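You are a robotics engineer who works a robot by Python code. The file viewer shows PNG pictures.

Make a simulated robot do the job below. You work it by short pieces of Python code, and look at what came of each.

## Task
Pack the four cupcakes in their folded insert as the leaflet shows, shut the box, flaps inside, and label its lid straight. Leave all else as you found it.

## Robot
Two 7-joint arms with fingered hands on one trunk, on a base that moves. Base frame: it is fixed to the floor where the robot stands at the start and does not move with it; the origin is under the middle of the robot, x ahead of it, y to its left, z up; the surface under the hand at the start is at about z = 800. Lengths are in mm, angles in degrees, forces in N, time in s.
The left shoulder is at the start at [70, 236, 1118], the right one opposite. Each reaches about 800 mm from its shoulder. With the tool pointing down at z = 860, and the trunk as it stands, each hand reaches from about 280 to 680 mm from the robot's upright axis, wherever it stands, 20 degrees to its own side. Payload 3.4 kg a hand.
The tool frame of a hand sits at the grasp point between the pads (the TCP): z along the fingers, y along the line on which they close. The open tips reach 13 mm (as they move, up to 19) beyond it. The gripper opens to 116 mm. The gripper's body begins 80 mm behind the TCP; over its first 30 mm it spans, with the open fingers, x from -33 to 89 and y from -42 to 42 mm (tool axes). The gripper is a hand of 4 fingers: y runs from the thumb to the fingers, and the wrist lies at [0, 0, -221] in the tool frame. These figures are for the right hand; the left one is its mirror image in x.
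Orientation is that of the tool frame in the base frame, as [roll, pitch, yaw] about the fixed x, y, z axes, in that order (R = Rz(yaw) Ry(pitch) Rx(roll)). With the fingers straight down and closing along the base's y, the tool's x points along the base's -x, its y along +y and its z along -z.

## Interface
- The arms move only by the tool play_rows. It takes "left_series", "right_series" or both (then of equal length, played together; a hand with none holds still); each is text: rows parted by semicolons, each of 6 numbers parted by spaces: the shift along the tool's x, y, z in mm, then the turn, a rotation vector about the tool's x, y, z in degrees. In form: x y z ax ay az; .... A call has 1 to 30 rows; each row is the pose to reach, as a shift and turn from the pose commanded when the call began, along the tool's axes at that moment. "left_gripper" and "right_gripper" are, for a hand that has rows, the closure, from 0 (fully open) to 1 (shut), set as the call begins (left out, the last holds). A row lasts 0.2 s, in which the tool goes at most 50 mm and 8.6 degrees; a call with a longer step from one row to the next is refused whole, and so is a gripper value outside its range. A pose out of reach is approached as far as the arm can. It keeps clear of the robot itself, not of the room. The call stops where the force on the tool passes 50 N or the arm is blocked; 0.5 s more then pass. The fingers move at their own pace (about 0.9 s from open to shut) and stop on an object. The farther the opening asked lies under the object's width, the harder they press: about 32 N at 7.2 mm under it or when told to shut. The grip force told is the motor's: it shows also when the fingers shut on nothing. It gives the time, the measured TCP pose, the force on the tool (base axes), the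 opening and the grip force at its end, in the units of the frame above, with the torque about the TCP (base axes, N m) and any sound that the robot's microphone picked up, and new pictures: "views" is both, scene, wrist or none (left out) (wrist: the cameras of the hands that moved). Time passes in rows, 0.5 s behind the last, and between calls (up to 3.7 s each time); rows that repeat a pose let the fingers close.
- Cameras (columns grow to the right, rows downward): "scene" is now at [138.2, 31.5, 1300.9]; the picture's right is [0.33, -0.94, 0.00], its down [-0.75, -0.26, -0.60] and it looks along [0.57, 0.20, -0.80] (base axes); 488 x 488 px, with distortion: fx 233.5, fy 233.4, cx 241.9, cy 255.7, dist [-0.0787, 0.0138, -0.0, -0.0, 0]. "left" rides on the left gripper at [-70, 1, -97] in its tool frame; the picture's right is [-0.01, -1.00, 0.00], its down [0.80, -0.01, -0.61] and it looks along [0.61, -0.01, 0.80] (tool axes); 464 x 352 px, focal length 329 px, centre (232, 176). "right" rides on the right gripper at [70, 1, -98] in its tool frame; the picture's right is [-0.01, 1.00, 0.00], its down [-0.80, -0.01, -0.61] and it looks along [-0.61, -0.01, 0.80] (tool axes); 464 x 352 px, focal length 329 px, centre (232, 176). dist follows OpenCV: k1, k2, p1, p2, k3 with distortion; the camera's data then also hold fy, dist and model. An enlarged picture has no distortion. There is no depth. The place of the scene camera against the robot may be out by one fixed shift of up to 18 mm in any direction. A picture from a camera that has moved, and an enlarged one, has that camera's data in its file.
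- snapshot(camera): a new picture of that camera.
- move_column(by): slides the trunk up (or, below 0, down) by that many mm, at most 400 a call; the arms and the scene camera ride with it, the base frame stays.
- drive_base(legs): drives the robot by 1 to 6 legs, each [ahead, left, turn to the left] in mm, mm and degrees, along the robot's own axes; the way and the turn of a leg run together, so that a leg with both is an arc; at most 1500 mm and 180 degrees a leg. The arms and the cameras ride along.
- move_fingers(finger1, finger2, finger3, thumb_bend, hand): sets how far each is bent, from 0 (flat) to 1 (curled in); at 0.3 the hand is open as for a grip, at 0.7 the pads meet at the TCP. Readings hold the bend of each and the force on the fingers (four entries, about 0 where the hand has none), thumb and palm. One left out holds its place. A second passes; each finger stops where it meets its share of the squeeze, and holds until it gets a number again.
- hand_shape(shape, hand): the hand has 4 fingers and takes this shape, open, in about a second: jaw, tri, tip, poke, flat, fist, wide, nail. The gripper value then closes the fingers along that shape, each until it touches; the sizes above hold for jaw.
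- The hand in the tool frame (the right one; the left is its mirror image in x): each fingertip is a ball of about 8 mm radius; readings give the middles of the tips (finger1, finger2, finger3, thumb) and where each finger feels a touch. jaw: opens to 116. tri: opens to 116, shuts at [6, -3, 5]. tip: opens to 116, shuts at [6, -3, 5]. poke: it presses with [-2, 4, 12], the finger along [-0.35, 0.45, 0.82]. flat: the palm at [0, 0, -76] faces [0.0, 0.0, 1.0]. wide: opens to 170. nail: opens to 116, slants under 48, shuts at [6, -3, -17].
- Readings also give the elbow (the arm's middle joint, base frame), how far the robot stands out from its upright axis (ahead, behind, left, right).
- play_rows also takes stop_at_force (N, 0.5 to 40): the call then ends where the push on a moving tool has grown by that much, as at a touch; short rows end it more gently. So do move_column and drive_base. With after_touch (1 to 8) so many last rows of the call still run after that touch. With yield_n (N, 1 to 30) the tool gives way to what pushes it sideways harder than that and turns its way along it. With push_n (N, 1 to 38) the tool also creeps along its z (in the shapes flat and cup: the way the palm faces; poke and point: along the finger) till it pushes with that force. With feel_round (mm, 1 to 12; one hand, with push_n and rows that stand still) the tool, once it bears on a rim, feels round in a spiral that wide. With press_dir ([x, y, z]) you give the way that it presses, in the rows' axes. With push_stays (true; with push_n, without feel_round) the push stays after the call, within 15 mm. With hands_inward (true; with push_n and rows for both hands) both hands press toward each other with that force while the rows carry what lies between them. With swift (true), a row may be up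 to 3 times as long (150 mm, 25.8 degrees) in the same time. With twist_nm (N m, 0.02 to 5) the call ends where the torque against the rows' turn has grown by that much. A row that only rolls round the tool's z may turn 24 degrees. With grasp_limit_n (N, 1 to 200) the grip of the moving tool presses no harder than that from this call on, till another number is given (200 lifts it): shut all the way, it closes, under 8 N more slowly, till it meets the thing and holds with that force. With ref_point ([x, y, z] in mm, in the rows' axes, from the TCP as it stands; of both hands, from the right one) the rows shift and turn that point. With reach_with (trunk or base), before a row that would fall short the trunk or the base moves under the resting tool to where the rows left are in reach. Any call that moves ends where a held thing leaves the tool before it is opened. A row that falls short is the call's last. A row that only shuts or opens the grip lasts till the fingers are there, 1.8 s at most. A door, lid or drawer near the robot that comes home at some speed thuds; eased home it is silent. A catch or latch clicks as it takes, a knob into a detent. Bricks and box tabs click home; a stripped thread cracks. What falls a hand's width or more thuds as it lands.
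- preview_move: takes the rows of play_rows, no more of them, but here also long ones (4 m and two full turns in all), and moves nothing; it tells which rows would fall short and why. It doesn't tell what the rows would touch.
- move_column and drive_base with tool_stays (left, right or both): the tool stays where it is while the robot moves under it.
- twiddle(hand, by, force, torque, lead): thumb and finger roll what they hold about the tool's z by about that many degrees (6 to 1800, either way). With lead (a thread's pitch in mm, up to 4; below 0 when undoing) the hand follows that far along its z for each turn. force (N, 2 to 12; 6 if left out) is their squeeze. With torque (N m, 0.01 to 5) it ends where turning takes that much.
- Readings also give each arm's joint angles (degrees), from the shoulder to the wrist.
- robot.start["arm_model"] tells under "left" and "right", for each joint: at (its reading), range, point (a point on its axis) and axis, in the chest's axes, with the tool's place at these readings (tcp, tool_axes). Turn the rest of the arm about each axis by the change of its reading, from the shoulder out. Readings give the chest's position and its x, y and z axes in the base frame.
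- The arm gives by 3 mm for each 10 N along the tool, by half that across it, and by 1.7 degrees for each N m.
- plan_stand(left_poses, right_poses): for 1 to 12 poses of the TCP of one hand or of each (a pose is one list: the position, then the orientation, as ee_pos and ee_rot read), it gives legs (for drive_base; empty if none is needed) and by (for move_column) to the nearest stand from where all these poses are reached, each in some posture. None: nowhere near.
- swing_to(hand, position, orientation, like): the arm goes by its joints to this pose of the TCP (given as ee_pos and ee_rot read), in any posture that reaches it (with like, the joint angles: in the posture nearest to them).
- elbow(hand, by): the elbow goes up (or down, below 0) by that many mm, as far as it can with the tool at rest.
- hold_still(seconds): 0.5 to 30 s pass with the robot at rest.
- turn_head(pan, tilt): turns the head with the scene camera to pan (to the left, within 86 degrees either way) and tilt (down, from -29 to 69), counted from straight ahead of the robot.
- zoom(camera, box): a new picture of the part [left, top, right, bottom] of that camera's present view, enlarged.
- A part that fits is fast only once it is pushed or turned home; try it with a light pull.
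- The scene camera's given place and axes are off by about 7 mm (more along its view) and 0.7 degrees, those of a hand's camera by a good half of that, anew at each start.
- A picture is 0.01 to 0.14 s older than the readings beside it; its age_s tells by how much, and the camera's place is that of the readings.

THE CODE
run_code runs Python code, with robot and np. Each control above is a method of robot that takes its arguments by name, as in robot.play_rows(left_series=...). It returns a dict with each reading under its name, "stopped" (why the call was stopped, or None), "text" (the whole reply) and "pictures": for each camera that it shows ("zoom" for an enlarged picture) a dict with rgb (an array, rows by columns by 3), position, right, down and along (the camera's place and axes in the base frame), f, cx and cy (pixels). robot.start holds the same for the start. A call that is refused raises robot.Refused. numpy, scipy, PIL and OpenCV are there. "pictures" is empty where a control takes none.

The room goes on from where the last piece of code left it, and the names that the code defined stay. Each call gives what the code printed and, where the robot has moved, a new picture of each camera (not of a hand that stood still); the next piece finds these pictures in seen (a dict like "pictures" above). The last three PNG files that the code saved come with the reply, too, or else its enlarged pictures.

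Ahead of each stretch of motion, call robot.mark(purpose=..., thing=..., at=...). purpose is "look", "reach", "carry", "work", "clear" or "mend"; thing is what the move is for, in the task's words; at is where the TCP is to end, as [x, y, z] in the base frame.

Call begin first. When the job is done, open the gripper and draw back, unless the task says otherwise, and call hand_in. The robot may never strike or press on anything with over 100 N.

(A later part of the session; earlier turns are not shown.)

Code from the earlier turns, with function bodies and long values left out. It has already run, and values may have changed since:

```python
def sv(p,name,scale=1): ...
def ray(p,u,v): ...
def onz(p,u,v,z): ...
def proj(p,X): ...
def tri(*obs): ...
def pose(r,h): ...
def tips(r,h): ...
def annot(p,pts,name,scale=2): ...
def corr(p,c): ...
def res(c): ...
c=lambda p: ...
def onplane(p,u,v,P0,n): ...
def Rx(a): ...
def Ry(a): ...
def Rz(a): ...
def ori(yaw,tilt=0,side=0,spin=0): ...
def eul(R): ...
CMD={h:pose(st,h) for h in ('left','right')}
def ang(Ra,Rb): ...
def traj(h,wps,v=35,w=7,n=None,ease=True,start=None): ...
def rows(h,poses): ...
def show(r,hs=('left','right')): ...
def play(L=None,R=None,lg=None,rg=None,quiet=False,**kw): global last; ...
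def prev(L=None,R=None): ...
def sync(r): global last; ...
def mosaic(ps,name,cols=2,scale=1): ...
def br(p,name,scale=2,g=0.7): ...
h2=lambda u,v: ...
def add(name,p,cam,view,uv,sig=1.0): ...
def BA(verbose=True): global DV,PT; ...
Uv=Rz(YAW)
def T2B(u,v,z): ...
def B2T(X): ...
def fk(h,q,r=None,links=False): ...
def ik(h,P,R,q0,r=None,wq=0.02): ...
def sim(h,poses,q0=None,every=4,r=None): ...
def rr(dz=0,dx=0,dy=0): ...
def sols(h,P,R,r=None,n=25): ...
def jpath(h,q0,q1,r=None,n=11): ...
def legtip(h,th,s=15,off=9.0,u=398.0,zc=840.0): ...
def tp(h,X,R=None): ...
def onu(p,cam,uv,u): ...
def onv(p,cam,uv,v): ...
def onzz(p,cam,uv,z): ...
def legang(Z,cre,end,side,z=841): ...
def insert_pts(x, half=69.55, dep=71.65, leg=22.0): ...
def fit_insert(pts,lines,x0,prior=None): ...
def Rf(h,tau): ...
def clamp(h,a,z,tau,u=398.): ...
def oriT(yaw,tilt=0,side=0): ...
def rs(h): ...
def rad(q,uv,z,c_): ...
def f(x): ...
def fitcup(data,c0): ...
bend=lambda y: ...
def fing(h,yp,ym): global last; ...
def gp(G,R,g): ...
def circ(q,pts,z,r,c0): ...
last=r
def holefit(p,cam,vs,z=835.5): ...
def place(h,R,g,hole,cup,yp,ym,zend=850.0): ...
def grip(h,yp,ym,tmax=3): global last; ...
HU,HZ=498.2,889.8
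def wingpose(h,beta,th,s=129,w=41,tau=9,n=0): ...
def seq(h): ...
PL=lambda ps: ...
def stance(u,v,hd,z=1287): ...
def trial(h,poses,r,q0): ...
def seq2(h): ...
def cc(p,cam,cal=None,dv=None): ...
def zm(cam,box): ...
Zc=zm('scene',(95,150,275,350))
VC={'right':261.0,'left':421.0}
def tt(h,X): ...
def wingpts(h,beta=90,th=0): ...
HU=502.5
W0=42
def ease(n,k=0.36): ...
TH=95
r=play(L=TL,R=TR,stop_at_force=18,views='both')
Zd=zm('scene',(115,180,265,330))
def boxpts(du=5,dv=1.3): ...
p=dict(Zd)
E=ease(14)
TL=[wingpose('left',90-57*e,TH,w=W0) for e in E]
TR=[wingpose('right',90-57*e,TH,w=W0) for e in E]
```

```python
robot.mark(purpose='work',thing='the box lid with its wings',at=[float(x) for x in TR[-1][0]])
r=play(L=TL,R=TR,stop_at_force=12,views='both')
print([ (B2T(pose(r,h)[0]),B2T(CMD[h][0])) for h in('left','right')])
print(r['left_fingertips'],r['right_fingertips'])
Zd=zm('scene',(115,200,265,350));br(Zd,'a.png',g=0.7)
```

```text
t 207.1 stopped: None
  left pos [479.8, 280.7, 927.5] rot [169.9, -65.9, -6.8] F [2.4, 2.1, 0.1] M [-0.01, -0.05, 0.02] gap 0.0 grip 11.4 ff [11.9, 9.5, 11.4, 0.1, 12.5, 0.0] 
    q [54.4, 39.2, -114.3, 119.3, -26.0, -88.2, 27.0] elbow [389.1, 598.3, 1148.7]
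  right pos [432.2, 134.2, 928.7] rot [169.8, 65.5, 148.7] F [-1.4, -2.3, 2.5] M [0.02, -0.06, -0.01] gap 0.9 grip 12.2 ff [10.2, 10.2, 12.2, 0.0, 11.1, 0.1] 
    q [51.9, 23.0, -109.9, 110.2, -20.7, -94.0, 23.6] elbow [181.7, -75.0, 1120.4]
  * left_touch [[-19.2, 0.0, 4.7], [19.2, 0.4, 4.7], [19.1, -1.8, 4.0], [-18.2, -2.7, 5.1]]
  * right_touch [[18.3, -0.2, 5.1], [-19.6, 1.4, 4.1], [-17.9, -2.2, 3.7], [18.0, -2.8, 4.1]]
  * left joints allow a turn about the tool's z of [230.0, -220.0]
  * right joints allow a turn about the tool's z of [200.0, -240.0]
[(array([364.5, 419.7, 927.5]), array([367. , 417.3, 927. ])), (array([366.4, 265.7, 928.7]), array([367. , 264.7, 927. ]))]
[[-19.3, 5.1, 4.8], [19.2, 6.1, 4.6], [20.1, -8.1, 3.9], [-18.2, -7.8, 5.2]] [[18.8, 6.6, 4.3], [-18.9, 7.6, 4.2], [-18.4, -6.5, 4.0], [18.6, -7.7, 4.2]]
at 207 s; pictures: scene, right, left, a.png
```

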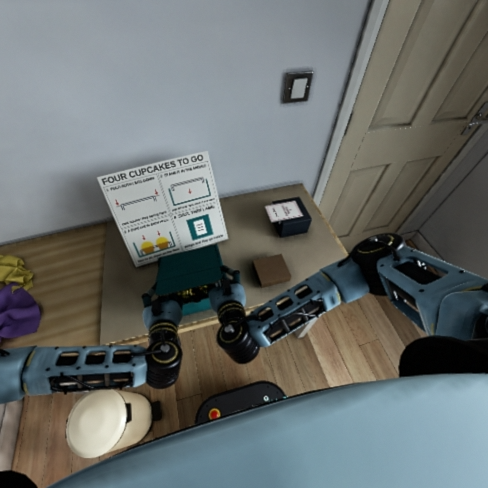

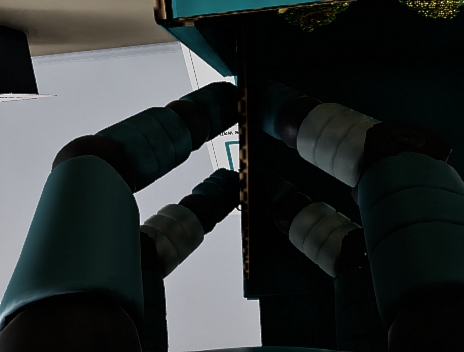

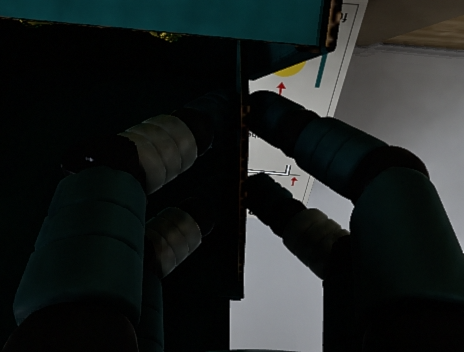

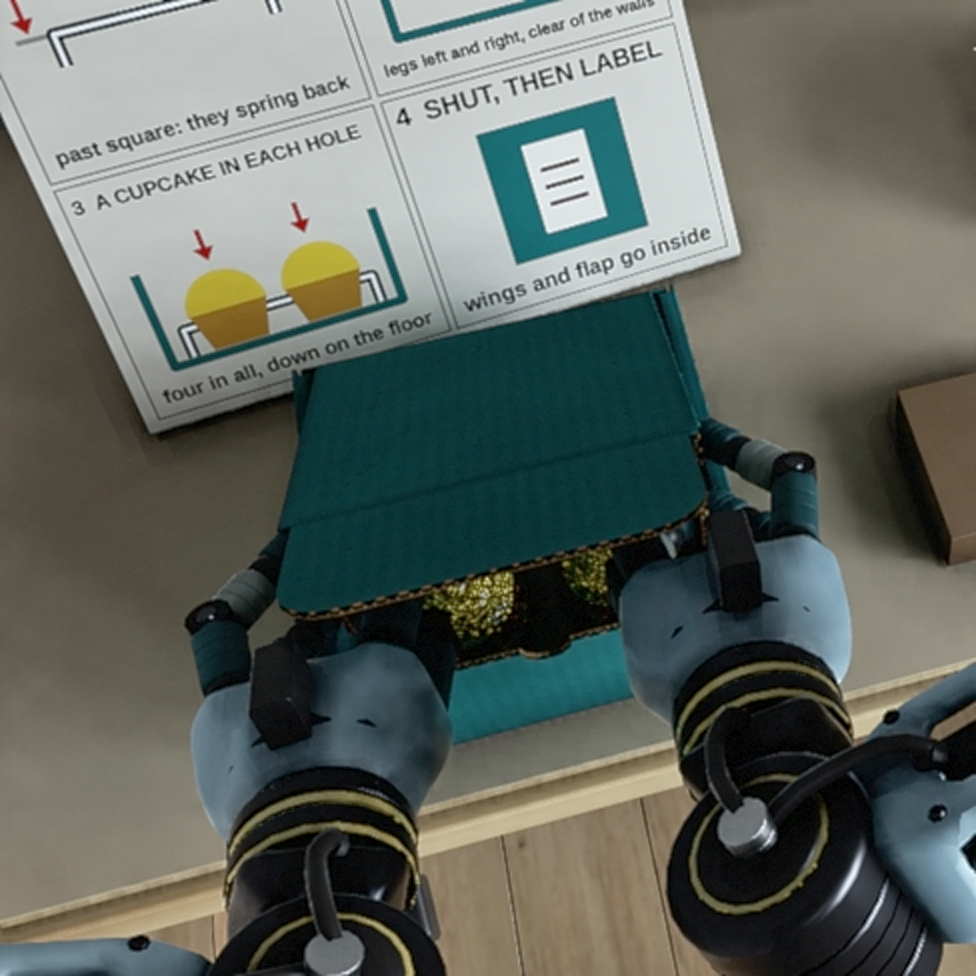

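```python
from scipy.spatial import cKDTree
for h in('left','right'):
    L=fk(h,np.array(last[h+'_joint angles']),None,links=True)[2];print(h,'shoulder',B2T(L[1]),'wrist',B2T(L[5]),np.linalg.norm(L[1]-L[5]))
def handsph(h,gap):
    yt=max(7,gap/2+8);yk=42+0.36*(yt-7);S=[]
    for x in(19,-19):
        for sg in(1,-1):
            a=np.array([x,sg*30,-78.]);b=np.array([x,sg*yk,-42.]);c=np.array([x,sg*yt,4.7])
            for t in np.linspace(0,1,5): S.append(np.r_[a+(b-a)*t,11.5])
            for t in np.linspace(0,1,9)[1:]: S.append(np.r_[b+(c-b)*t,10.5-2.5*t])
    for x in(-22,0,22):
        for y in(-30,-10,10,30):
            for z in(-88,-105,-122): S.append([x,y,z,13])
    m=1 if h=='right' else -1
    for z in(-100,-115): S.append([-m*45,0,z,11])
    for x,z in((75,-100),(75,-118),(55,-125)): S.append([m*x,0,z,17])
    for z in range(-150,-260,-25): S.append([0,0,z,40])
    return np.array(S,float)
def world(h,X,gap):
    S=handsph(h,gap);return (Uv.T@(X[0][:,None]+X[1]@S[:,:3].T)).T,S[:,3]
def lidaxes(beta):
    b=np.radians(beta);return np.array([-np.cos(b),0,np.sin(b)]),np.array([-np.sin(b),0,-np.cos(b)])
LL,FLn=166.,72.
def boxcloud(beta,phi,th=88,parts=False):
    es,ed=lidaxes(beta);H=np.array([HU,0,HZ]);f=np.radians(phi);ef=np.cos(f)*es+np.sin(f)*ed
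    g=lambda a,b,st=2.5:np.linspace(a,b,int(abs(b-a)/st)+1)
    D={}
    D['lid']=np.array([H+s*es+[0,v,0] for s in g(0,LL) for v in g(260,422)])
    D['flap']=np.array([H+LL*es+a*ef+[0,v,0] for a in g(0,FLn) for v in g(261,421)])
    for h,sg in(('left',1),('right',-1)):
        t=np.radians(th);ew=np.cos(t)*np.array([0,sg,0])+np.sin(t)*ed
        D['wing'+h[0]]=np.array([H+[0,VC[h],0]+s*es+w*ew for w in g(0,70) for s in g(w*75/70,161-25*w/70)])
    D['walls']=np.array([[u,v,z] for u in g(332,504) for v in(248,255,426,433.8) for z in g(812,889.8,5)]+[[u,v,z] for u in(332,335,504) for v in g(248,434) for z in g(812,889.8,5)])
    return {k:cKDTree(v) for k,v in D.items()}
def clear(h,X,gap,C):
    P,rad=world(h,X,gap);return {k:round(float((t.query(P)[0]-rad).min()-(0 if k=='walls' else 1.5))) for k,t in C.items()}
def hh(XL,gl,XR,gr):
    A,ra=world('left',XL,gl);B,rb=world('right',XR,gr)
    return (np.linalg.norm(A[:,None]-B[None],axis=2)-ra[:,None]-rb[None]).min()
C33=boxcloud(33,0)
sync(last)
print(clear('right',CMD['right'],0,C33),clear('left',CMD['left'],0,C33))
def check(h,T,gaps,C,q0=None,every=1):
    q=np.array(q0 if q0 is not None else last[h+'_joint angles'],float)
    for i,X in enumerate(T):
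        q,e=ik(h,X[0],X[1],q);g=gaps[i] if hasattr(gaps,'__len__') else gaps
        if i%every==0 or i==len(T)-1: print(i,B2T(X[0]),q.round(0),'e%.0f'%e,clear(h,X,g,C[i] if isinstance(C,list) else C))
    return q
# right: withdraw, out, up, onto lid
P0,R0=CMD['right'];p0=B2T(P0);z0=Uv.T@R0[:,2]
RG=oriT(0,0,25)
print('tool z',Uv.T@RG[:,2])
es,ed=lidaxes(33)
def lidtouch(beta,s,v,R,n=0):
    es,ed=lidaxes(beta)
    tipsT=np.array([[x,y,4.6] for x in(19,-19) for y in(7,-7)])
    off=(Uv.T@R@tipsT.T).T;k=np.argmax(off@ed)
    c=np.array([HU,v,HZ])+s*es-(9.5+n)*ed
    return (Uv@(c-off[k]),R)
XG=lidtouch(33,135,286,RG,n=0);print(B2T(XG[0]),clear('right',XG,0,C33))
a=p0-36*z0
wpR=[(T2B(*a),R0),(T2B(a[0]+2,a[1]-45,a[2]+2),oriT(0,58,4)),(T2B(350,190,975),oriT(0,38,12)),(T2B(385,215,1010),oriT(0,15,21)),(T2B(406,268,1000),oriT(0,2,25)),lidtouch(33,135,286,RG,n=5)]
TR=traj('right',wpR,v=30,w=7);print(len(TR))
q=check('right',TR,[18]*6+[18]*len(TR),C33)
```

```text
left shoulder [  -4.5  537.1 1290.8] wrist [ 160.1  414.9 1017.2] 341.92907338998253
right shoulder [  -5.3   64.9 1290.3] wrist [ 162.6  268.5 1019.5] 378.090461539886
{'lid': 12, 'flap': 1, 'wingl': 104, 'wingr': -9, 'walls': 12} {'lid': 14, 'flap': 4, 'wingl': -7, 'wingr': 108, 'walls': 10}
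tool z [ 0.   0.4 -0.9]
[413.5 290.4 978.4] {'lid': 0, 'flap': 21, 'wingl': 111, 'wingr': 8, 'walls': 78}
15
0 [347.7 268.8 937.3] [  51.   22. -110.  113.  -21.  -98.   23.] e0 {'lid': 14, 'flap': 15, 'wingl': 104, 'wingr': 1, 'walls': 19}
1 [334.6 266.9 943.1] [  51.   23. -111.  115.  -22. -100.   22.] e0 {'lid': 16, 'flap': 16, 'wingl': 112, 'wingr': 11, 'walls': 25}
2 [330.7 253.1 944.3] [  53.   27. -112.  121.  -20.  -97.   21.] e0 {'lid': 19, 'flap': 18, 'wingl': 127, 'wingr': 11, 'walls': 29}
3 [334.6 224.8 945.1] [  57.   36. -112.  126.  -16.  -89.   18.] e0 {'lid': 21, 'flap': 14, 'wingl': 152, 'wingr': 14, 'walls': 30}
4 [339.7 209.9 949.4] [  60.   43. -111.  131.   -9.  -81.   16.] e0 {'lid': 24, 'flap': 6, 'wingl': 166, 'wingr': 24, 'walls': 39}
5 [345.2 196.9 959.9] [  65.   50. -108.  134.    3.  -73.   12.] e0 {'lid': 31, 'flap': 12, 'wingl': 180, 'wingr': 34, 'walls': 56}
6 [349.5 190.1 972.7] [  71.   55. -105.  135.   18.  -65.    5.] e0 {'lid': 40, 'flap': 25, 'wingl': 190, 'wingr': 42, 'walls': 73}
7 [354.5 192.5 985.4] [  75.   56. -102.  133.   34.  -60.   -2.] e0 {'lid': 43, 'flap': 22, 'wingl': 193, 'wingr': 44, 'walls': 85}
8 [365.6 199.7 999.4] [ 79.  55. -99. 128.  52. -58. -11.] e0 {'lid': 37, 'flap': 29, 'wingl': 191, 'wingr': 40, 'walls': 98}
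9 [ 378.3  209.2 1008.5] [ 80.  53. -96. 121.  67. -57. -20.] e0 {'lid': 31, 'flap': 29, 'wingl': 185, 'wingr': 34, 'walls': 108}
10 [ 389.3  221.3 1009.5] [ 80.  49. -93. 113.  78. -58. -26.] e0 {'lid': 26, 'flap': 25, 'wingl': 175, 'wingr': 28, 'walls': 105}
11 [ 397.8  244.4 1005.9] [ 79.  43. -92. 105.  85. -59. -30.] e0 {'lid': 21, 'flap': 21, 'wingl': 153, 'wingr': 21, 'walls': 96}
12 [ 404.8  265.2 1000.9] [ 78.  37. -91.  98.  90. -61. -33.] e0 {'lid': 12, 'flap': 17, 'wingl': 132, 'wingr': 12, 'walls': 91}
13 [410.8 279.  993.5] [ 77.  33. -91.  93.  92. -61. -34.] e0 {'lid': 7, 'flap': 19, 'wingl': 118, 'wingr': 8, 'walls': 85}
14 [416.2 290.4 982.6] [ 76.  30. -91.  88.  92. -61. -35.] e0 {'lid': 1, 'flap': 24, 'wingl': 106, 'wingr': 8, 'walls': 76}
at 207 s; pictures: none, as the robot has not moved
```

```python
def lidtouch(beta,s,v,R,n=0,yt=21):
    es,ed=lidaxes(beta)
    tipsT=np.array([[x,y,4.8] for x in(19,-19) for y in(yt,-yt)])
    off=(Uv.T@R@tipsT.T).T;k=np.argmax(off@ed)
    c=np.array([HU,v,HZ])+s*es-(9.5+n)*ed
    return (Uv@(c-off[k]),R)
RG=oriT(0,0,22)
XG=lidtouch(33,135,277,RG,n=4);print(B2T(XG[0]),clear('right',XG,26,C33))
a=p0-38*z0+[0,-3,0]
wpR=[(T2B(*a),R0),(T2B(a[0],a[1]-50,a[2]+2),oriT(0,60,3)),(T2B(348,182,975),oriT(0,38,11)),(T2B(383,212,1014),oriT(0,15,18)),(T2B(410,272,1008),oriT(0,2,22)),XG]
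TR=traj('right',wpR,v=27,w=7);print(len(TR))
TR=[CMD['right']]+TR
q=check('right',TR,26,C33)
print([round(hh(CMD['left'],0,X,26)) for X in TR])
prev(R=TR)
```

```text
[415.6 294.7 987. ] {'lid': 4, 'flap': 23, 'wingl': 99, 'wingr': 10, 'walls': 80}
17
0 [366.4 265.7 928.7] [  52.   23. -110.  110.  -20.  -94.   23.] e0 {'lid': 11, 'flap': 1, 'wingl': 99, 'wingr': 3, 'walls': 10}
1 [349.9 267.3 936.4] [  51.   22. -110.  113.  -21.  -97.   23.] e0 {'lid': 13, 'flap': 14, 'wingl': 103, 'wingr': 4, 'walls': 18}
2 [336.8 265.2 942.6] [  51.   23. -111.  115.  -22. -100.   22.] e0 {'lid': 15, 'flap': 15, 'wingl': 111, 'wingr': 13, 'walls': 24}
3 [328.9 259.8 944.7] [  51.   25. -112.  118.  -22. -100.   22.] e0 {'lid': 19, 'flap': 18, 'wingl': 120, 'wingr': 19, 'walls': 28}
4 [327.9 237.5 945.3] [  54.   31. -113.  123.  -20.  -96.   20.] e0 {'lid': 20, 'flap': 19, 'wingl': 141, 'wingr': 13, 'walls': 30}
5 [331.7 213.5 946.2] [  57.   38. -114.  128.  -18.  -90.   19.] e0 {'lid': 27, 'flap': 16, 'wingl': 162, 'wingr': 22, 'walls': 33}
6 [336.7 200.3 950.7] [  61.   45. -112.  132.  -10.  -82.   17.] e0 {'lid': 31, 'flap': 12, 'wingl': 174, 'wingr': 31, 'walls': 43}
7 [342.3 188.5 960.1] [  66.   51. -110.  135.    1.  -74.   12.] e0 {'lid': 37, 'flap': 19, 'wingl': 187, 'wingr': 40, 'walls': 59}
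8 [347.  182.2 971.7] [  71.   56. -107.  136.   16.  -67.    6.] e0 {'lid': 44, 'flap': 30, 'wingl': 195, 'wingr': 47, 'walls': 74}
9 [352.1 184.6 984.5] [  76.   57. -103.  134.   33.  -62.   -1.] e0 {'lid': 46, 'flap': 27, 'wingl': 197, 'wingr': 48, 'walls': 86}
10 [ 363.1  193.2 1000.4] [  80.   55. -100.  129.   51.  -60.   -9.] e0 {'lid': 41, 'flap': 30, 'wingl': 194, 'wingr': 44, 'walls': 100}
11 [ 375.9  204.7 1011.8] [ 82.  52. -96. 122.  66. -60. -17.] e0 {'lid': 34, 'flap': 30, 'wingl': 187, 'wingr': 37, 'walls': 111}
12 [ 387.2  217.6 1013.9] [ 82.  48. -94. 114.  76. -61. -23.] e0 {'lid': 29, 'flap': 27, 'wingl': 175, 'wingr': 31, 'walls': 111}
13 [ 397.4  238.1 1012.6] [ 81.  42. -92. 107.  82. -62. -27.] e0 {'lid': 26, 'flap': 26, 'wingl': 156, 'wingr': 27, 'walls': 104}
14 [ 405.5  258.6 1010.3] [ 80.  37. -91. 100.  87. -64. -29.] e0 {'lid': 24, 'flap': 26, 'wingl': 137, 'wingr': 24, 'walls': 99}
15 [ 410.6  273.8 1007.5] [ 80.  33. -90.  94.  90. -65. -31.] e0 {'lid': 19, 'flap': 23, 'wingl': 123, 'wingr': 19, 'walls': 97}
16 [413.7 285.  998.9] [ 79.  30. -91.  91.  91. -64. -32.] e0 {'lid': 13, 'flap': 23, 'wingl': 111, 'wingr': 14, 'walls': 89}
17 [415.6 294.7 987. ] [ 78.  28. -91.  88.  91. -64. -33.] e0 {'lid': 4, 'flap': 23, 'wingl': 99, 'wingr': 10, 'walls': 80}
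[37, 38, 44, 53, 77, 102, 117, 132, 142, 145, 145, 140, 131, 116, 101, 91, 81, 72]
every row is in reach
right fingertips at the last pose, as now bent (base frame): [[474.0, 159.0, 984.0], [510.0, 148.0, 985.0], [506.0, 135.0, 980.0], [471.0, 146.0, 979.0]]
at 207 s; pictures: scene
```

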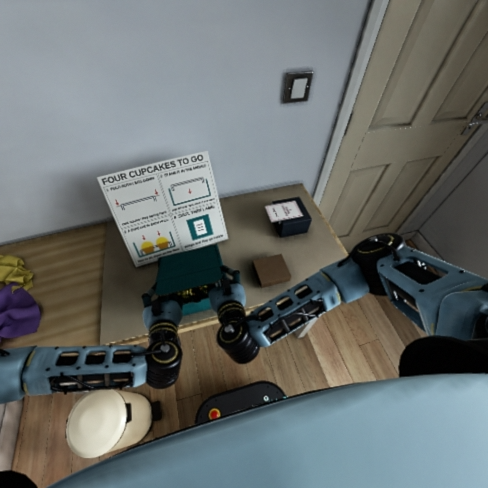

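```python
robot.mark(purpose='reach',thing='the top of the box lid',at=[float(x) for x in XG[0]])
r=play(R=TR,rg=0.78,views='both')
print(B2T(pose(r,'right')[0]),B2T(CMD['right'][0]),r['left_contact_force'],B2T(pose(r,'left')[0]),r['right_fingertips'])
Zd=zm('scene',(115,200,265,350));br(Zd,'a.png',g=0.7)
```

```text
t 212.3 stopped: None
  right pos [487.8, 145.9, 987.6] rot [158.1, 0.2, 161.8] F [0.8, 0.6, -0.7] M [-0.02, 0.02, -0.03] gap 27.3 grip 0.0 ff [0.0, 0.0, 0.0, 0.1, 0.0, 0.1] 
    q [79.2, 28.0, -93.3, 88.4, 92.2, -62.5, -33.0] elbow [219.7, -115.6, 1241.6]
  * left_touch [[-19.2, 0.5, 4.3], [18.7, 0.8, 4.0], [19.3, -1.6, 3.8], [-19.4, -1.4, 5.1]]
  * right joints allow a turn about the tool's z of [230.0, -130.0]
[415.3 294.6 987.6] [415.6 294.7 987. ] [1.1, 1.4, 1.4] [363.9 418.  926.6] [[18.5, 20.9, 5.2], [-18.7, 21.1, 4.3], [-19.6, -20.2, 3.8], [17.6, -20.6, 3.4]]
at 212 s; pictures: scene, right, a.png
```

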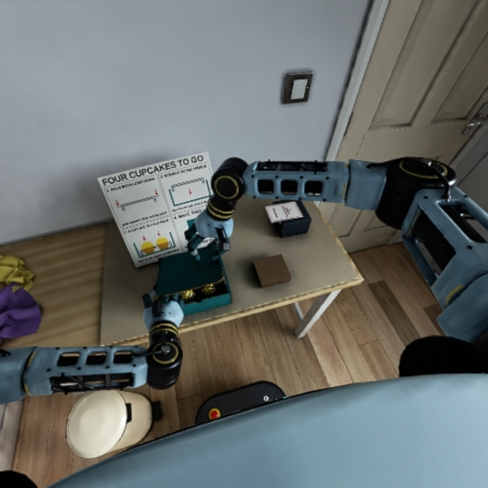

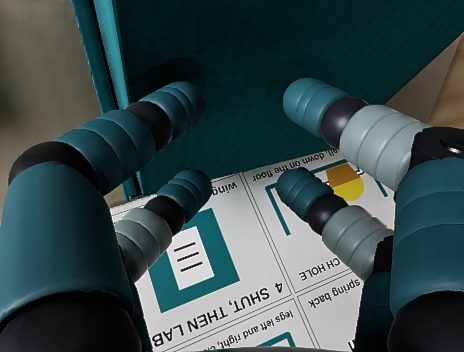

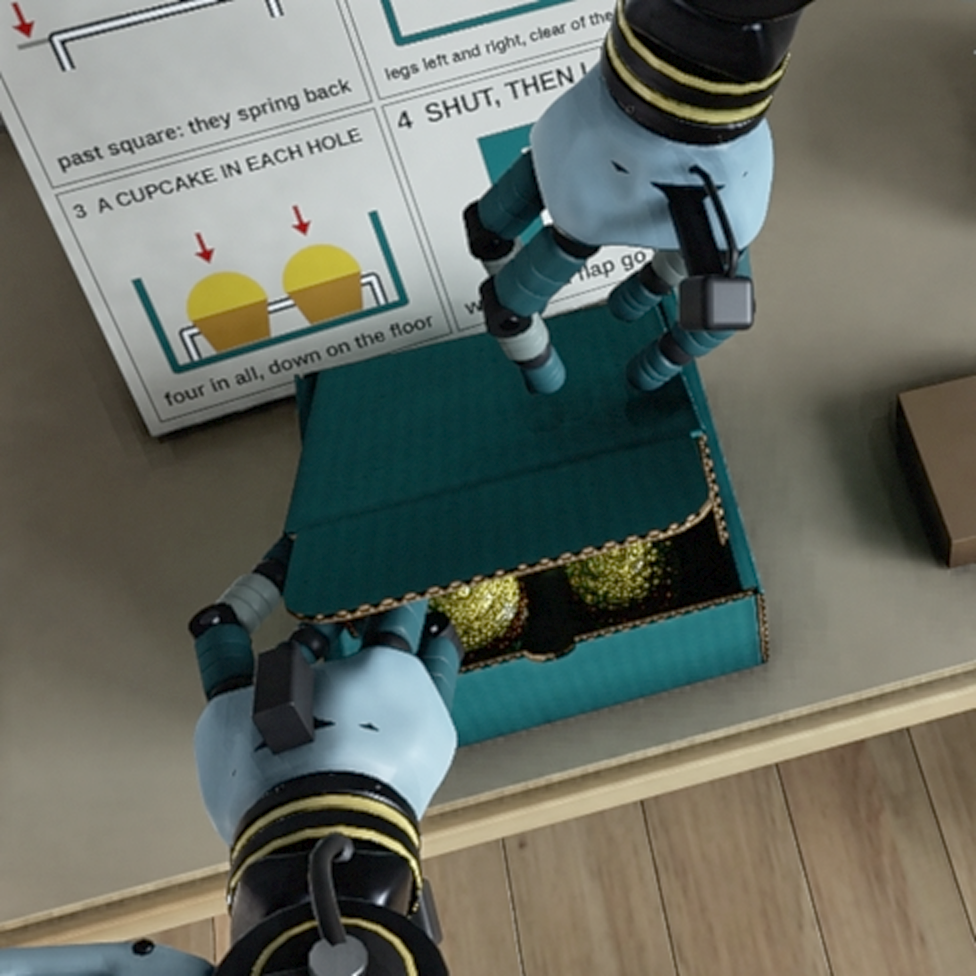

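```python
sync(r)
GL=62;YT=GL/2+8
def flappose(beta,phi,v=376,n=0,a0=58):
    es,ed=lidaxes(beta);f=np.radians(phi);ef=np.cos(f)*es+np.sin(f)*ed;no=np.sin(f)*es-np.cos(f)*ed
    nu=phi-beta;gam=5+50*(nu+33)/120;dl=gam-nu
    a=a0+8*np.radians(dl-38)
    R=oriT(90,gam);c=np.array([HU,v,HZ])+LL*es+a*ef+(9.5+n)*no
    return (Uv@c-R@np.array([0,YT,4.8]),R)
print(Uv.T@oriT(90,5))
plan=[(33,0),(33,20),(33,40),(33,60),(33,80),(32,95),(29,105),(26,109),(22,109)]
for b,f in plan:
    X=flappose(b,f);print(b,f,B2T(X[0]),clear('left',X,GL,boxcloud(b,f)),round(hh(X,GL,CMD['right'],26)))
P0,R0=CMD['left'];p0=B2T(P0);z0=Uv.T@R0[:,2]
print(Uv.T@R0,Uv.T@oriT(180,66))
a=p0-38*z0+[0,4,0]
wp1=[(T2B(*a),R0),(T2B(a[0],a[1]+52,a[2]+2),oriT(178,60,-3)),(T2B(338,505,975),oriT(160,40,-5)),(T2B(345,490,1030),oriT(135,24,-4))]
wp2=[(T2B(348,430,1050),oriT(105,10,0)),flappose(33,0,n=14),]
TL=[CMD['left']]+traj('left',wp1+wp2,v=28,w=7.3);print(len(TL))
q=check('left',TL,[26]*13+[GL]*30,C33)
print([round(hh(X,GL,CMD['right'],26)) for X in TL])
check('left',[flappose(b,f) for b,f in plan],GL,[boxcloud(b,f) for b,f in plan],q0=q);
```

```text
[[-0.  -1.   0.1]
 [-1.   0.  -0. ]
 [-0.  -0.1 -1. ]]
33 0 [ 358.2  376.  1027.9] {'lid': 48, 'flap': 0, 'wingl': 54, 'wingr': 102, 'walls': 123} 15
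33 20 [ 347.3  376.  1015.8] {'lid': 37, 'flap': 0, 'wingl': 44, 'wingr': 97, 'walls': 106} 15
33 40 [ 342.3  376.  1001.8] {'lid': 26, 'flap': 0, 'wingl': 35, 'wingr': 93, 'walls': 88} 18
33 60 [343.  376.  988.2] {'lid': 19, 'flap': 0, 'wingl': 29, 'wingr': 91, 'walls': 70} 21
33 80 [348.8 376.  977. ] {'lid': 15, 'flap': 0, 'wingl': 26, 'wingr': 90, 'walls': 52} 24
32 95 [354.7 376.  968.3] {'lid': 16, 'flap': 0, 'wingl': 27, 'wingr': 90, 'walls': 40} 25
29 105 [357.4 376.  958. ] {'lid': 17, 'flap': 0, 'wingl': 24, 'wingr': 90, 'walls': 27} 27
26 109 [357.4 376.  949.7] {'lid': 18, 'flap': 0, 'wingl': 22, 'wingr': 89, 'walls': 18} 28
22 109 [355. 376. 939.] {'lid': 18, 'flap': 0, 'wingl': 22, 'wingr': 89, 'walls': 7} 32
[[ 0.4  0.   0.9]
 [ 0.1 -1.   0. ]
 [ 0.9  0.1 -0.4]] [[ 0.4 -0.   0.9]
 [-0.  -1.  -0. ]
 [ 0.9 -0.  -0.4]]
22
0 [363.9 418.  926.6] [  54.   39. -115.  119.  -26.  -88.   27.] e0 {'lid': 14, 'flap': 4, 'wingl': 5, 'wingr': 102, 'walls': 9}
1 [345.5 415.8 934.6] [  53.   39. -115.  122.  -27.  -91.   26.] e0 {'lid': 17, 'flap': 18, 'wingl': 7, 'wingr': 107, 'walls': 16}
2 [332.  418.4 940.7] [  53.   40. -116.  125.  -29.  -94.   26.] e0 {'lid': 20, 'flap': 20, 'wingl': 17, 'wingr': 115, 'walls': 23}
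3 [327.9 428.6 942.5] [  54.   43. -117.  128.  -29.  -92.   25.] e0 {'lid': 22, 'flap': 21, 'wingl': 16, 'wingr': 126, 'walls': 27}
4 [327.5 450.6 943.1] [  57.   50. -119.  131.  -28.  -86.   23.] e0 {'lid': 23, 'flap': 22, 'wingl': 14, 'wingr': 147, 'walls': 28}
5 [328.9 472.3 943.8] [  61.   57. -121.  133.  -27.  -79.   21.] e0 {'lid': 32, 'flap': 22, 'wingl': 26, 'wingr': 166, 'walls': 32}
6 [331.2 483.9 947.1] [  65.   62. -122.  136.  -21.  -73.   15.] e0 {'lid': 37, 'flap': 22, 'wingl': 34, 'wingr': 176, 'walls': 42}
7 [334.  494.6 954.7] [  71.   67. -122.  139.  -11.  -66.    5.] e0 {'lid': 42, 'flap': 22, 'wingl': 42, 'wingr': 185, 'walls': 55}
8 [336.7 502.5 965.6] [  77.   71. -121.  140.    2.  -62.   -7.] e0 {'lid': 46, 'flap': 24, 'wingl': 48, 'wingr': 192, 'walls': 70}
9 [338.2 505.  977.6] [  83.   72. -120.  141.   17.  -60.  -19.] e0 {'lid': 48, 'flap': 24, 'wingl': 51, 'wingr': 196, 'walls': 83}
10 [339.8 502.9 994. ] [  89.   72. -118.  141.   31.  -61.  -32.] e0 {'lid': 48, 'flap': 24, 'wingl': 51, 'wingr': 198, 'walls': 97}
11 [ 341.9  498.2 1012.6] [  95.   70. -116.  140.   44.  -63.  -44.] e0 {'lid': 51, 'flap': 29, 'wingl': 54, 'wingr': 199, 'walls': 113}
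12 [ 344.3  492.  1027.1] [  98.   67. -114.  138.   56.  -66.  -54.] e0 {'lid': 54, 'flap': 36, 'wingl': 58, 'wingr': 198, 'walls': 126}
13 [ 345.7  484.4 1034.9] [ 101.   64. -113.  135.   63.  -68.  -63.] e0 {'lid': 52, 'flap': 22, 'wingl': 57, 'wingr': 184, 'walls': 126}
14 [ 345.1  473.2 1041.1] [ 102.   60. -111.  133.   70.  -70.  -70.] e0 {'lid': 56, 'flap': 17, 'wingl': 61, 'wingr': 178, 'walls': 132}
15 [ 344.3  460.  1045.8] [ 103.   55. -110.  130.   75.  -72.  -76.] e0 {'lid': 61, 'flap': 14, 'wingl': 66, 'wingr': 171, 'walls': 137}
16 [ 344.7  446.5 1048.7] [ 103.   51. -109.  127.   79.  -73.  -81.] e0 {'lid': 65, 'flap': 14, 'wingl': 70, 'wingr': 163, 'walls': 140}
17 [ 346.9  433.7 1049.9] [ 103.   46. -108.  123.   82.  -75.  -86.] e0 {'lid': 66, 'flap': 15, 'wingl': 70, 'wingr': 155, 'walls': 142}
18 [ 350.9  421.  1049.4] [ 102.   42. -108.  120.   85.  -75.  -91.] e0 {'lid': 65, 'flap': 13, 'wingl': 69, 'wingr': 146, 'walls': 142}
19 [ 355.7  406.5 1047. ] [ 102.   39. -107.  116.   86.  -75.  -95.] e0 {'lid': 62, 'flap': 12, 'wingl': 65, 'wingr': 134, 'walls': 140}
20 [ 360.7  391.3 1043.6] [ 101.   35. -106.  112.   88.  -76.  -99.] e0 {'lid': 58, 'flap': 13, 'wingl': 64, 'wingr': 121, 'walls': 137}
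21 [ 365.9  376.  1039.7] [  99.   31. -106.  108.   89.  -76. -104.] e0 {'lid': 53, 'flap': 14, 'wingl': 63, 'wingr': 108, 'walls': 134}
[61, 66, 73, 82, 100, 118, 126, 133, 138, 137, 135, 130, 124, 120, 115, 109, 102, 85, 69, 51, 33, 16]
0 [ 358.2  376.  1027.9] [  99.   31. -107.  110.   88.  -75. -102.] e0 {'lid': 48, 'flap': 0, 'wingl': 54, 'wingr': 102, 'walls': 123}
1 [ 347.3  376.  1015.8] [  98.   33. -110.  119.   75.  -73.  -91.] e0 {'lid': 37, 'flap': 0, 'wingl': 44, 'wingr': 97, 'walls': 106}
2 [ 342.3  376.  1001.8] [  97.   33. -113.  125.   61.  -73.  -81.] e0 {'lid': 26, 'flap': 0, 'wingl': 35, 'wingr': 93, 'walls': 88}
3 [343.  376.  988.2] [  94.   31. -117.  128.   46.  -75.  -72.] e0 {'lid': 19, 'flap': 0, 'wingl': 29, 'wingr': 91, 'walls': 70}
4 [348.8 376.  977. ] [  91.   29. -121.  129.   33.  -79.  -65.] e0 {'lid': 15, 'flap': 0, 'wingl': 26, 'wingr': 90, 'walls': 52}
5 [354.7 376.  968.3] [  89.   27. -125.  128.   23.  -83.  -60.] e0 {'lid': 16, 'flap': 0, 'wingl': 27, 'wingr': 90, 'walls': 40}
6 [357.4 376.  958. ] [  86.   24. -128.  126.   15.  -86.  -56.] e0 {'lid': 17, 'flap': 0, 'wingl': 24, 'wingr': 90, 'walls': 27}
7 [357.4 376.  949.7] [  84.   23. -130.  124.   10.  -88.  -53.] e0 {'lid': 18, 'flap': 0, 'wingl': 22, 'wingr': 89, 'walls': 18}
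8 [355. 376. 939.] [  82.   21. -131.  122.    7.  -90.  -52.] e0 {'lid': 18, 'flap': 0, 'wingl': 22, 'wingr': 89, 'walls': 7}
at 212 s; pictures: none, as the robot has not moved
```

```python
GL=58;YT=GL/2+8
VF=380
a=p0-36*z0+[0,6,0]
wp1=[(T2B(*a),R0),(T2B(a[0]+1,a[1]+58,a[2]+2),oriT(178,60,-4)),(T2B(348,510,975),oriT(160,40,-8)),(T2B(352,492,1032),oriT(135,24,-6))]
wp2=[(T2B(352,430,1052),oriT(105,10,-1)),flappose(33,0,v=VF,n=14),]
TL=[CMD['left']]+traj('left',wp1+wp2,v=30,w=7.5);print(len(TL))
q=check('left',TL,GL,C33,every=2)
print([round(hh(X,GL,CMD['right'],26)) for X in TL])
prev(L=TL)
```

```text
22
0 [363.9 418.  926.6] [  54.   39. -115.  119.  -26.  -88.   27.] e0 {'lid': 13, 'flap': 4, 'wingl': 21, 'wingr': 97, 'walls': 17}
2 [332.5 421.3 940.5] [  53.   41. -116.  125.  -29.  -93.   26.] e0 {'lid': 18, 'flap': 18, 'wingl': 30, 'wingr': 112, 'walls': 26}
4 [329.2 457.8 942.3] [  58.   52. -120.  131.  -29.  -84.   24.] e0 {'lid': 22, 'flap': 21, 'wingl': 12, 'wingr': 148, 'walls': 28}
6 [335.7 490.5 946.1] [  66.   64. -122.  135.  -22.  -68.   15.] e0 {'lid': 31, 'flap': 22, 'wingl': 25, 'wingr': 177, 'walls': 35}
8 [346.3 507.7 964.9] [  79.   73. -122.  139.    2.  -55.   -7.] e0 {'lid': 37, 'flap': 25, 'wingl': 38, 'wingr': 192, 'walls': 62}
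10 [348.7 507.2 994.5] [  92.   74. -120.  139.   33.  -55.  -36.] e0 {'lid': 39, 'flap': 27, 'wingl': 42, 'wingr': 196, 'walls': 90}
12 [ 351.6  494.2 1029.3] [ 101.   68. -116.  137.   58.  -62.  -57.] e0 {'lid': 49, 'flap': 32, 'wingl': 53, 'wingr': 191, 'walls': 121}
14 [ 351.7  473.8 1043.3] [ 104.   60. -113.  131.   72.  -67.  -72.] e0 {'lid': 55, 'flap': 24, 'wingl': 60, 'wingr': 179, 'walls': 134}
16 [ 350.5  446.5 1050.8] [ 105.   51. -111.  126.   81.  -71.  -83.] e0 {'lid': 63, 'flap': 21, 'wingl': 68, 'wingr': 163, 'walls': 141}
18 [ 353.7  420.9 1051.2] [ 105.   42. -109.  119.   86.  -73.  -92.] e0 {'lid': 65, 'flap': 17, 'wingl': 71, 'wingr': 146, 'walls': 143}
20 [ 360.2  393.7 1044.1] [ 103.   35. -108.  113.   89.  -74. -100.] e0 {'lid': 58, 'flap': 15, 'wingl': 62, 'wingr': 123, 'walls': 138}
21 [ 363.9  380.  1039.5] [ 101.   32. -108.  109.   90.  -74. -103.] e0 {'lid': 53, 'flap': 14, 'wingl': 61, 'wingr': 111, 'walls': 134}
[62, 68, 76, 88, 107, 125, 132, 138, 140, 139, 136, 130, 124, 119, 112, 105, 98, 84, 68, 52, 35, 19]
every row is in reach
left fingertips at the last pose, as now bent (base frame): [[469.0, 263.0, 1035.0], [457.0, 227.0, 1037.0], [469.0, 223.0, 1038.0], [482.0, 259.0, 1037.0]]
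at 212 s; pictures: scene
```

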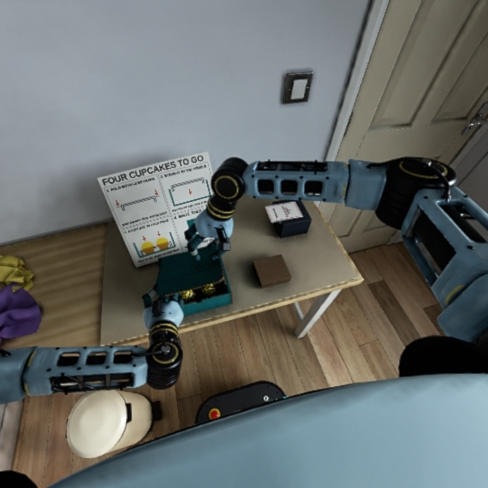

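```python
robot.mark(purpose='reach',thing='the front flap of the box',at=[float(x) for x in flappose(33,0,v=VF)[0]])
r=play(L=TL,lg=0.5,views='both')
print(B2T(pose(r,'left')[0]),B2T(CMD['left'][0]),r['right_contact_force'],r['right_finger forces'],r['left_fingertips'])
def lidpts(beta,phi):
    es,ed=lidaxes(beta);H=np.array([HU,0,HZ]);f=np.radians(phi);ef=np.cos(f)*es+np.sin(f)*ed
    return [Uv@(H+LL*es+a*ef+[0,v,0]) for a,v in[(0,261),(0,341),(0,421),(72,285),(72,341),(72,397),(36,261),(36,421)]]
Zd=zm('scene',(115,200,265,350))
def an(p,cam,pts,name,g=.6):
    p=dict(p);p['rgb']=(255*(p['rgb']/255.)**g).astype(np.uint8);annot(cc(p,cam),pts,name)
an(Zd,'S',lidpts(33,0)+boxpts(),'a.png');an(r['pictures']['left'],'L',lidpts(33,0)+boxpts(),'b.png')
```

```text
t 218.1 stopped: None
  left pos [467.9, 243.8, 1042.2] rot [-175.3, -0.2, -108.7] F [0.7, -0.2, 0.4] M [0.01, 0.01, -0.03] gap 57.4 grip 0.1 ff [0.1, 0.0, 0.0, 0.0, 0.0, 0.0] 
    q [105.1, 31.3, -110.3, 109.4, 93.4, -72.9, -103.8] elbow [438.8, 546.3, 1341.7]
  * left joints allow a turn about the tool's z of [60.0, -280.0]
[ 365.   380.9 1042.2] [ 363.9  380.  1039.5] [0.6, 0.5, 0.1] [0.1, 0.0, 0.0, 0.0, 0.1, 0.0] [[-19.1, 37.1, 5.1], [19.1, 37.1, 4.2], [18.7, -37.1, 4.3], [-19.1, -37.9, 5.0]]
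at 218 s; pictures: scene, left, a.png, b.png
```

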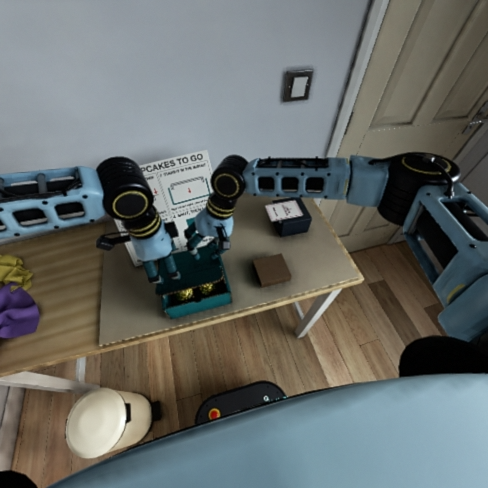

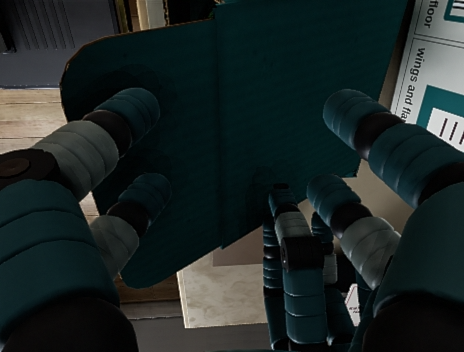

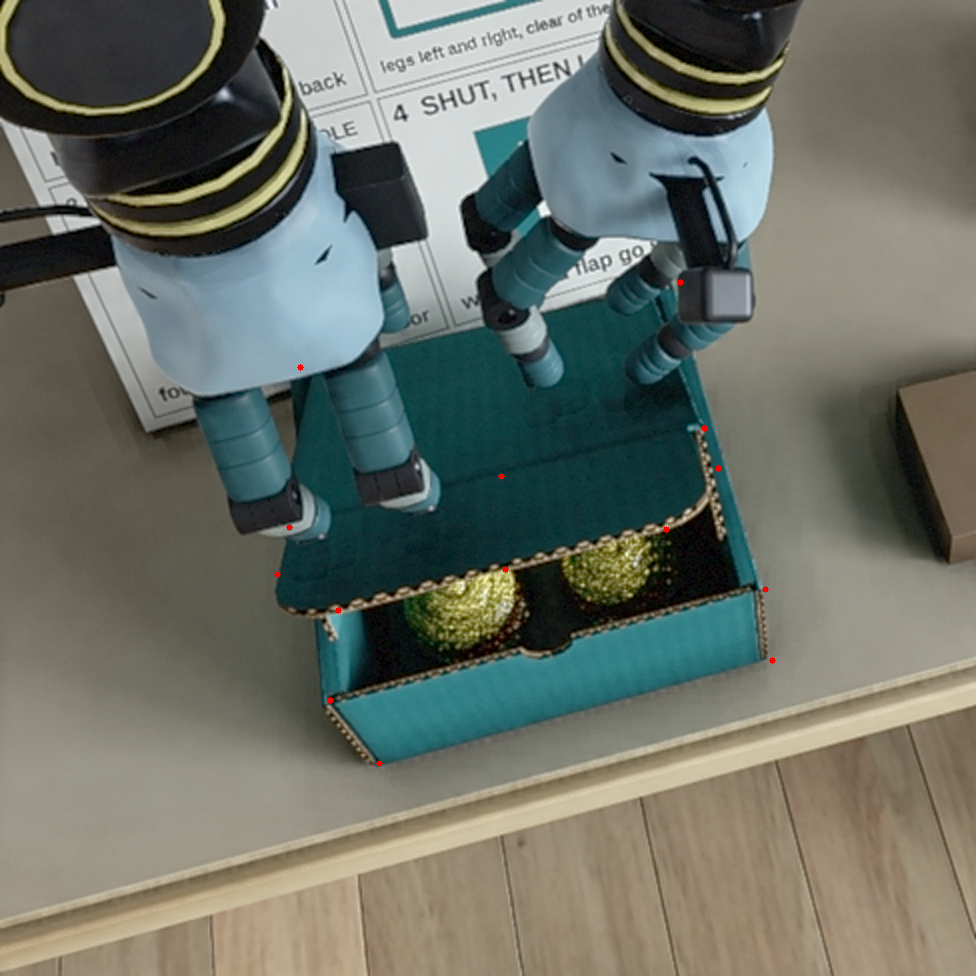

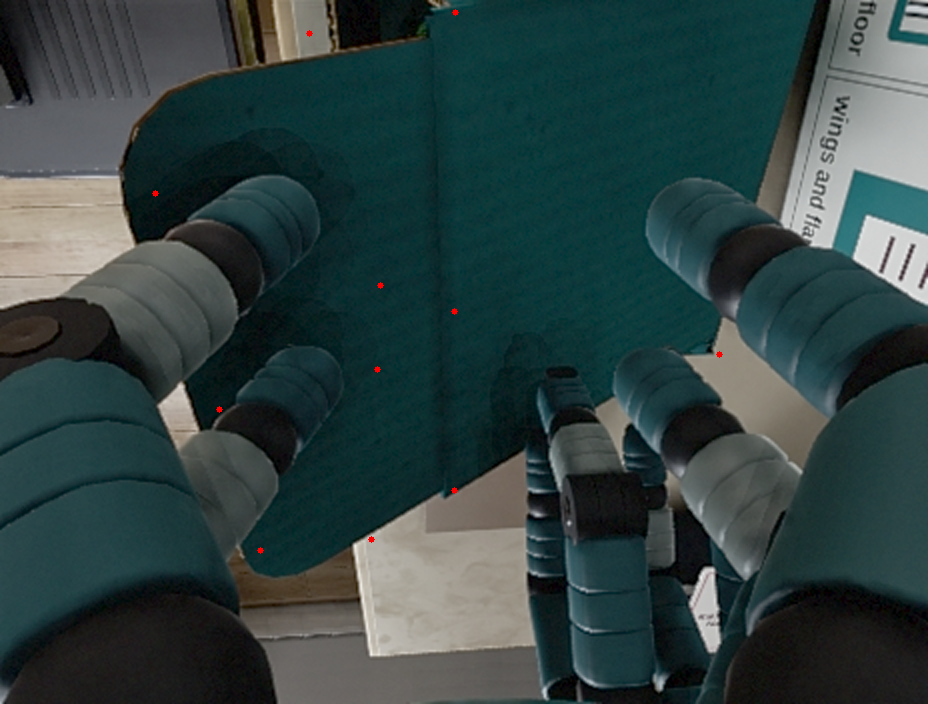

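```python
sync(r)
HU=501.5;LL=167.
wps=[flappose(33,0,v=VF)]+[flappose(33,f,v=VF) for f in range(10,91,10)]+[flappose(32,100,v=VF)]
TL=traj('left',wps,v=8,w=4);print(len(TL))
prev(L=TL)
robot.mark(purpose='work',thing='the front flap of the box',at=[float(x) for x in TL[-1][0]])
r=play(L=TL,stop_at_force=12,views='both')
print(B2T(pose(r,'left')[0]),B2T(CMD['left'][0]),r['right_contact_force'],r['right_finger forces'],r['left_fingertips'])
Zd=zm('scene',(115,200,265,350))
an(Zd,'S',lidpts(32,100)+boxpts(),'a.png');an(r['pictures']['left'],'L',lidpts(32,100)+boxpts(),'b.png')
```

```text
16
every row is in reach
left fingertips at the last pose, as now bent (base frame): [[444.0, 271.0, 934.0], [431.0, 235.0, 935.0], [479.0, 218.0, 989.0], [491.0, 254.0, 989.0]]
t 222.4 stopped: None
  left pos [457.3, 246.0, 966.0] rot [-132.8, -0.3, -108.5] F [0.2, -0.4, 1.7] M [-0.02, 0.02, 0.03] gap 57.4 grip 0.1 ff [1.4, 0.0, 0.1, 0.0, 0.0, 0.0] 
    q [94.8, 21.9, -131.4, 128.5, 22.9, -82.0, -51.3] elbow [444.5, 504.3, 1292.7]
  * left_touch [[-19.6, 42.6, 9.1], None, None, None]
  * left joints allow a turn about the tool's z of [140.0, -330.0]
[354.3 379.6 966. ] [354.1 380.  966.1] [0.4, 0.1, 0.3] [0.0, 0.1, 0.0, 0.0, 0.1, 0.0] [[-19.1, 37.1, 5.1], [19.1, 37.1, 4.2], [18.7, -37.1, 4.3], [-19.1, -37.9, 5.0]]
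at 222 s; pictures: scene, left, a.png, b.png
```

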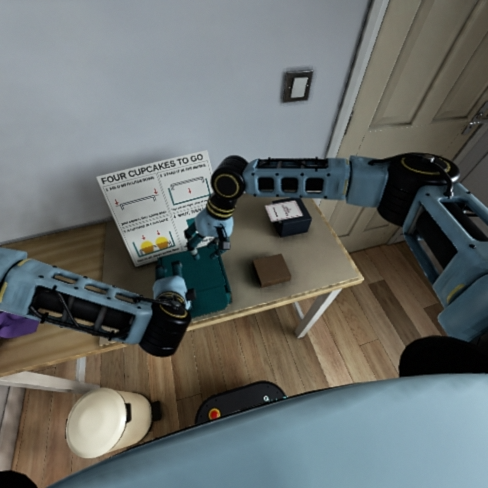

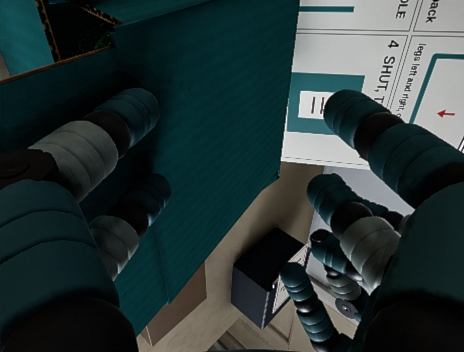

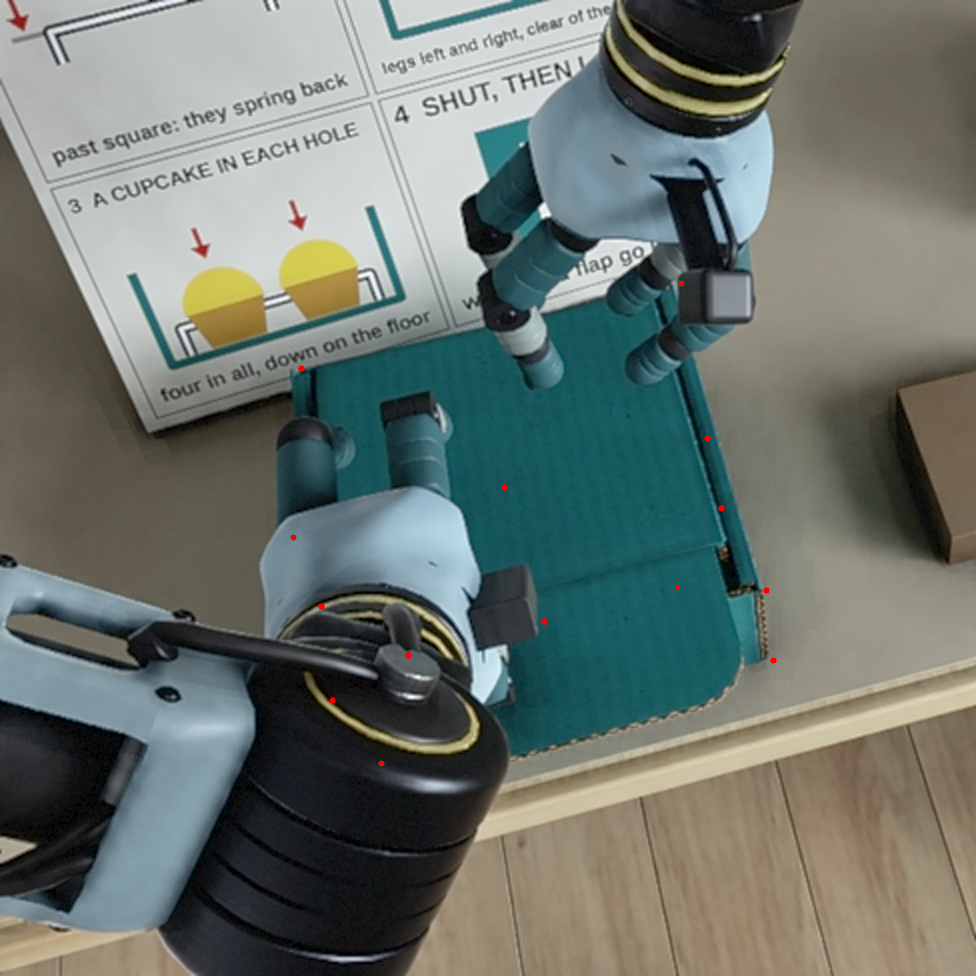

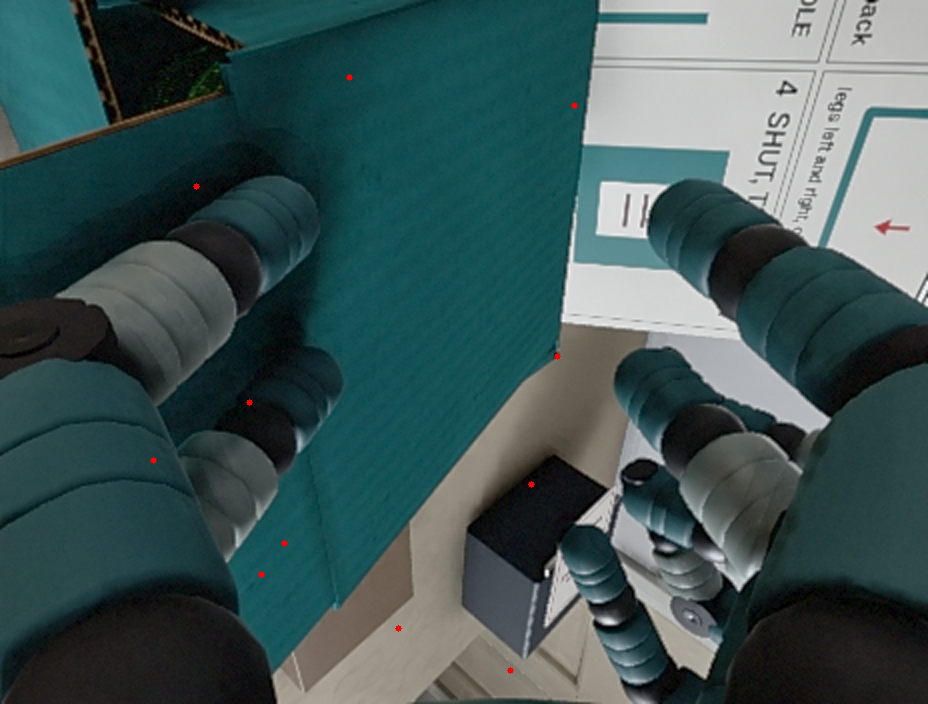

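```python
PL2=r['pictures']['left']
print('scene crease R',onv(Zd,'S',(722,545),262),'flap tip',onv(Zd,'S',(700,707),284))
print('left crease L',onv(PL2,'L',(228,54),421),'crease R',onv(PL2,'L',(337,609),261),'hinge R',onv(PL2,'L',(548,357),261))
Ze=zm('scene',(200,240,250,320));br(Ze,'a.png',g=0.6)
print(Uv.T@(pose(r,'left')[0]+pose(r,'left')[1]@np.array([-19.1,37.1,5.1])))
# wing outline from the earlier picture with the lid upright
for uv in[(190,405),(232,478),(250,494),(275,506),(320,515),(385,519)]: 
    X=onu(Zc,'S',uv,504.);print(round(X[2]-HZ-3),round(X[1]-420),end=' | ')
rr=robot.snapshot(camera='right')['pictures']['right'];br(rr,'b.png',g=.6)
```

```text
scene crease R [350.2 262.  904.6] flap tip [435.9 284.  509.9]
left crease L [340.4 421.  919.9] crease R [337.7 261.  926.9] hinge R [486.4 261.  896.9]
[332.8 398.5 935.2]
136 69 | 71 73 | 54 70 | 38 62 | 20 41 | 1 7 |
at 222 s; pictures: a.png, b.png
```

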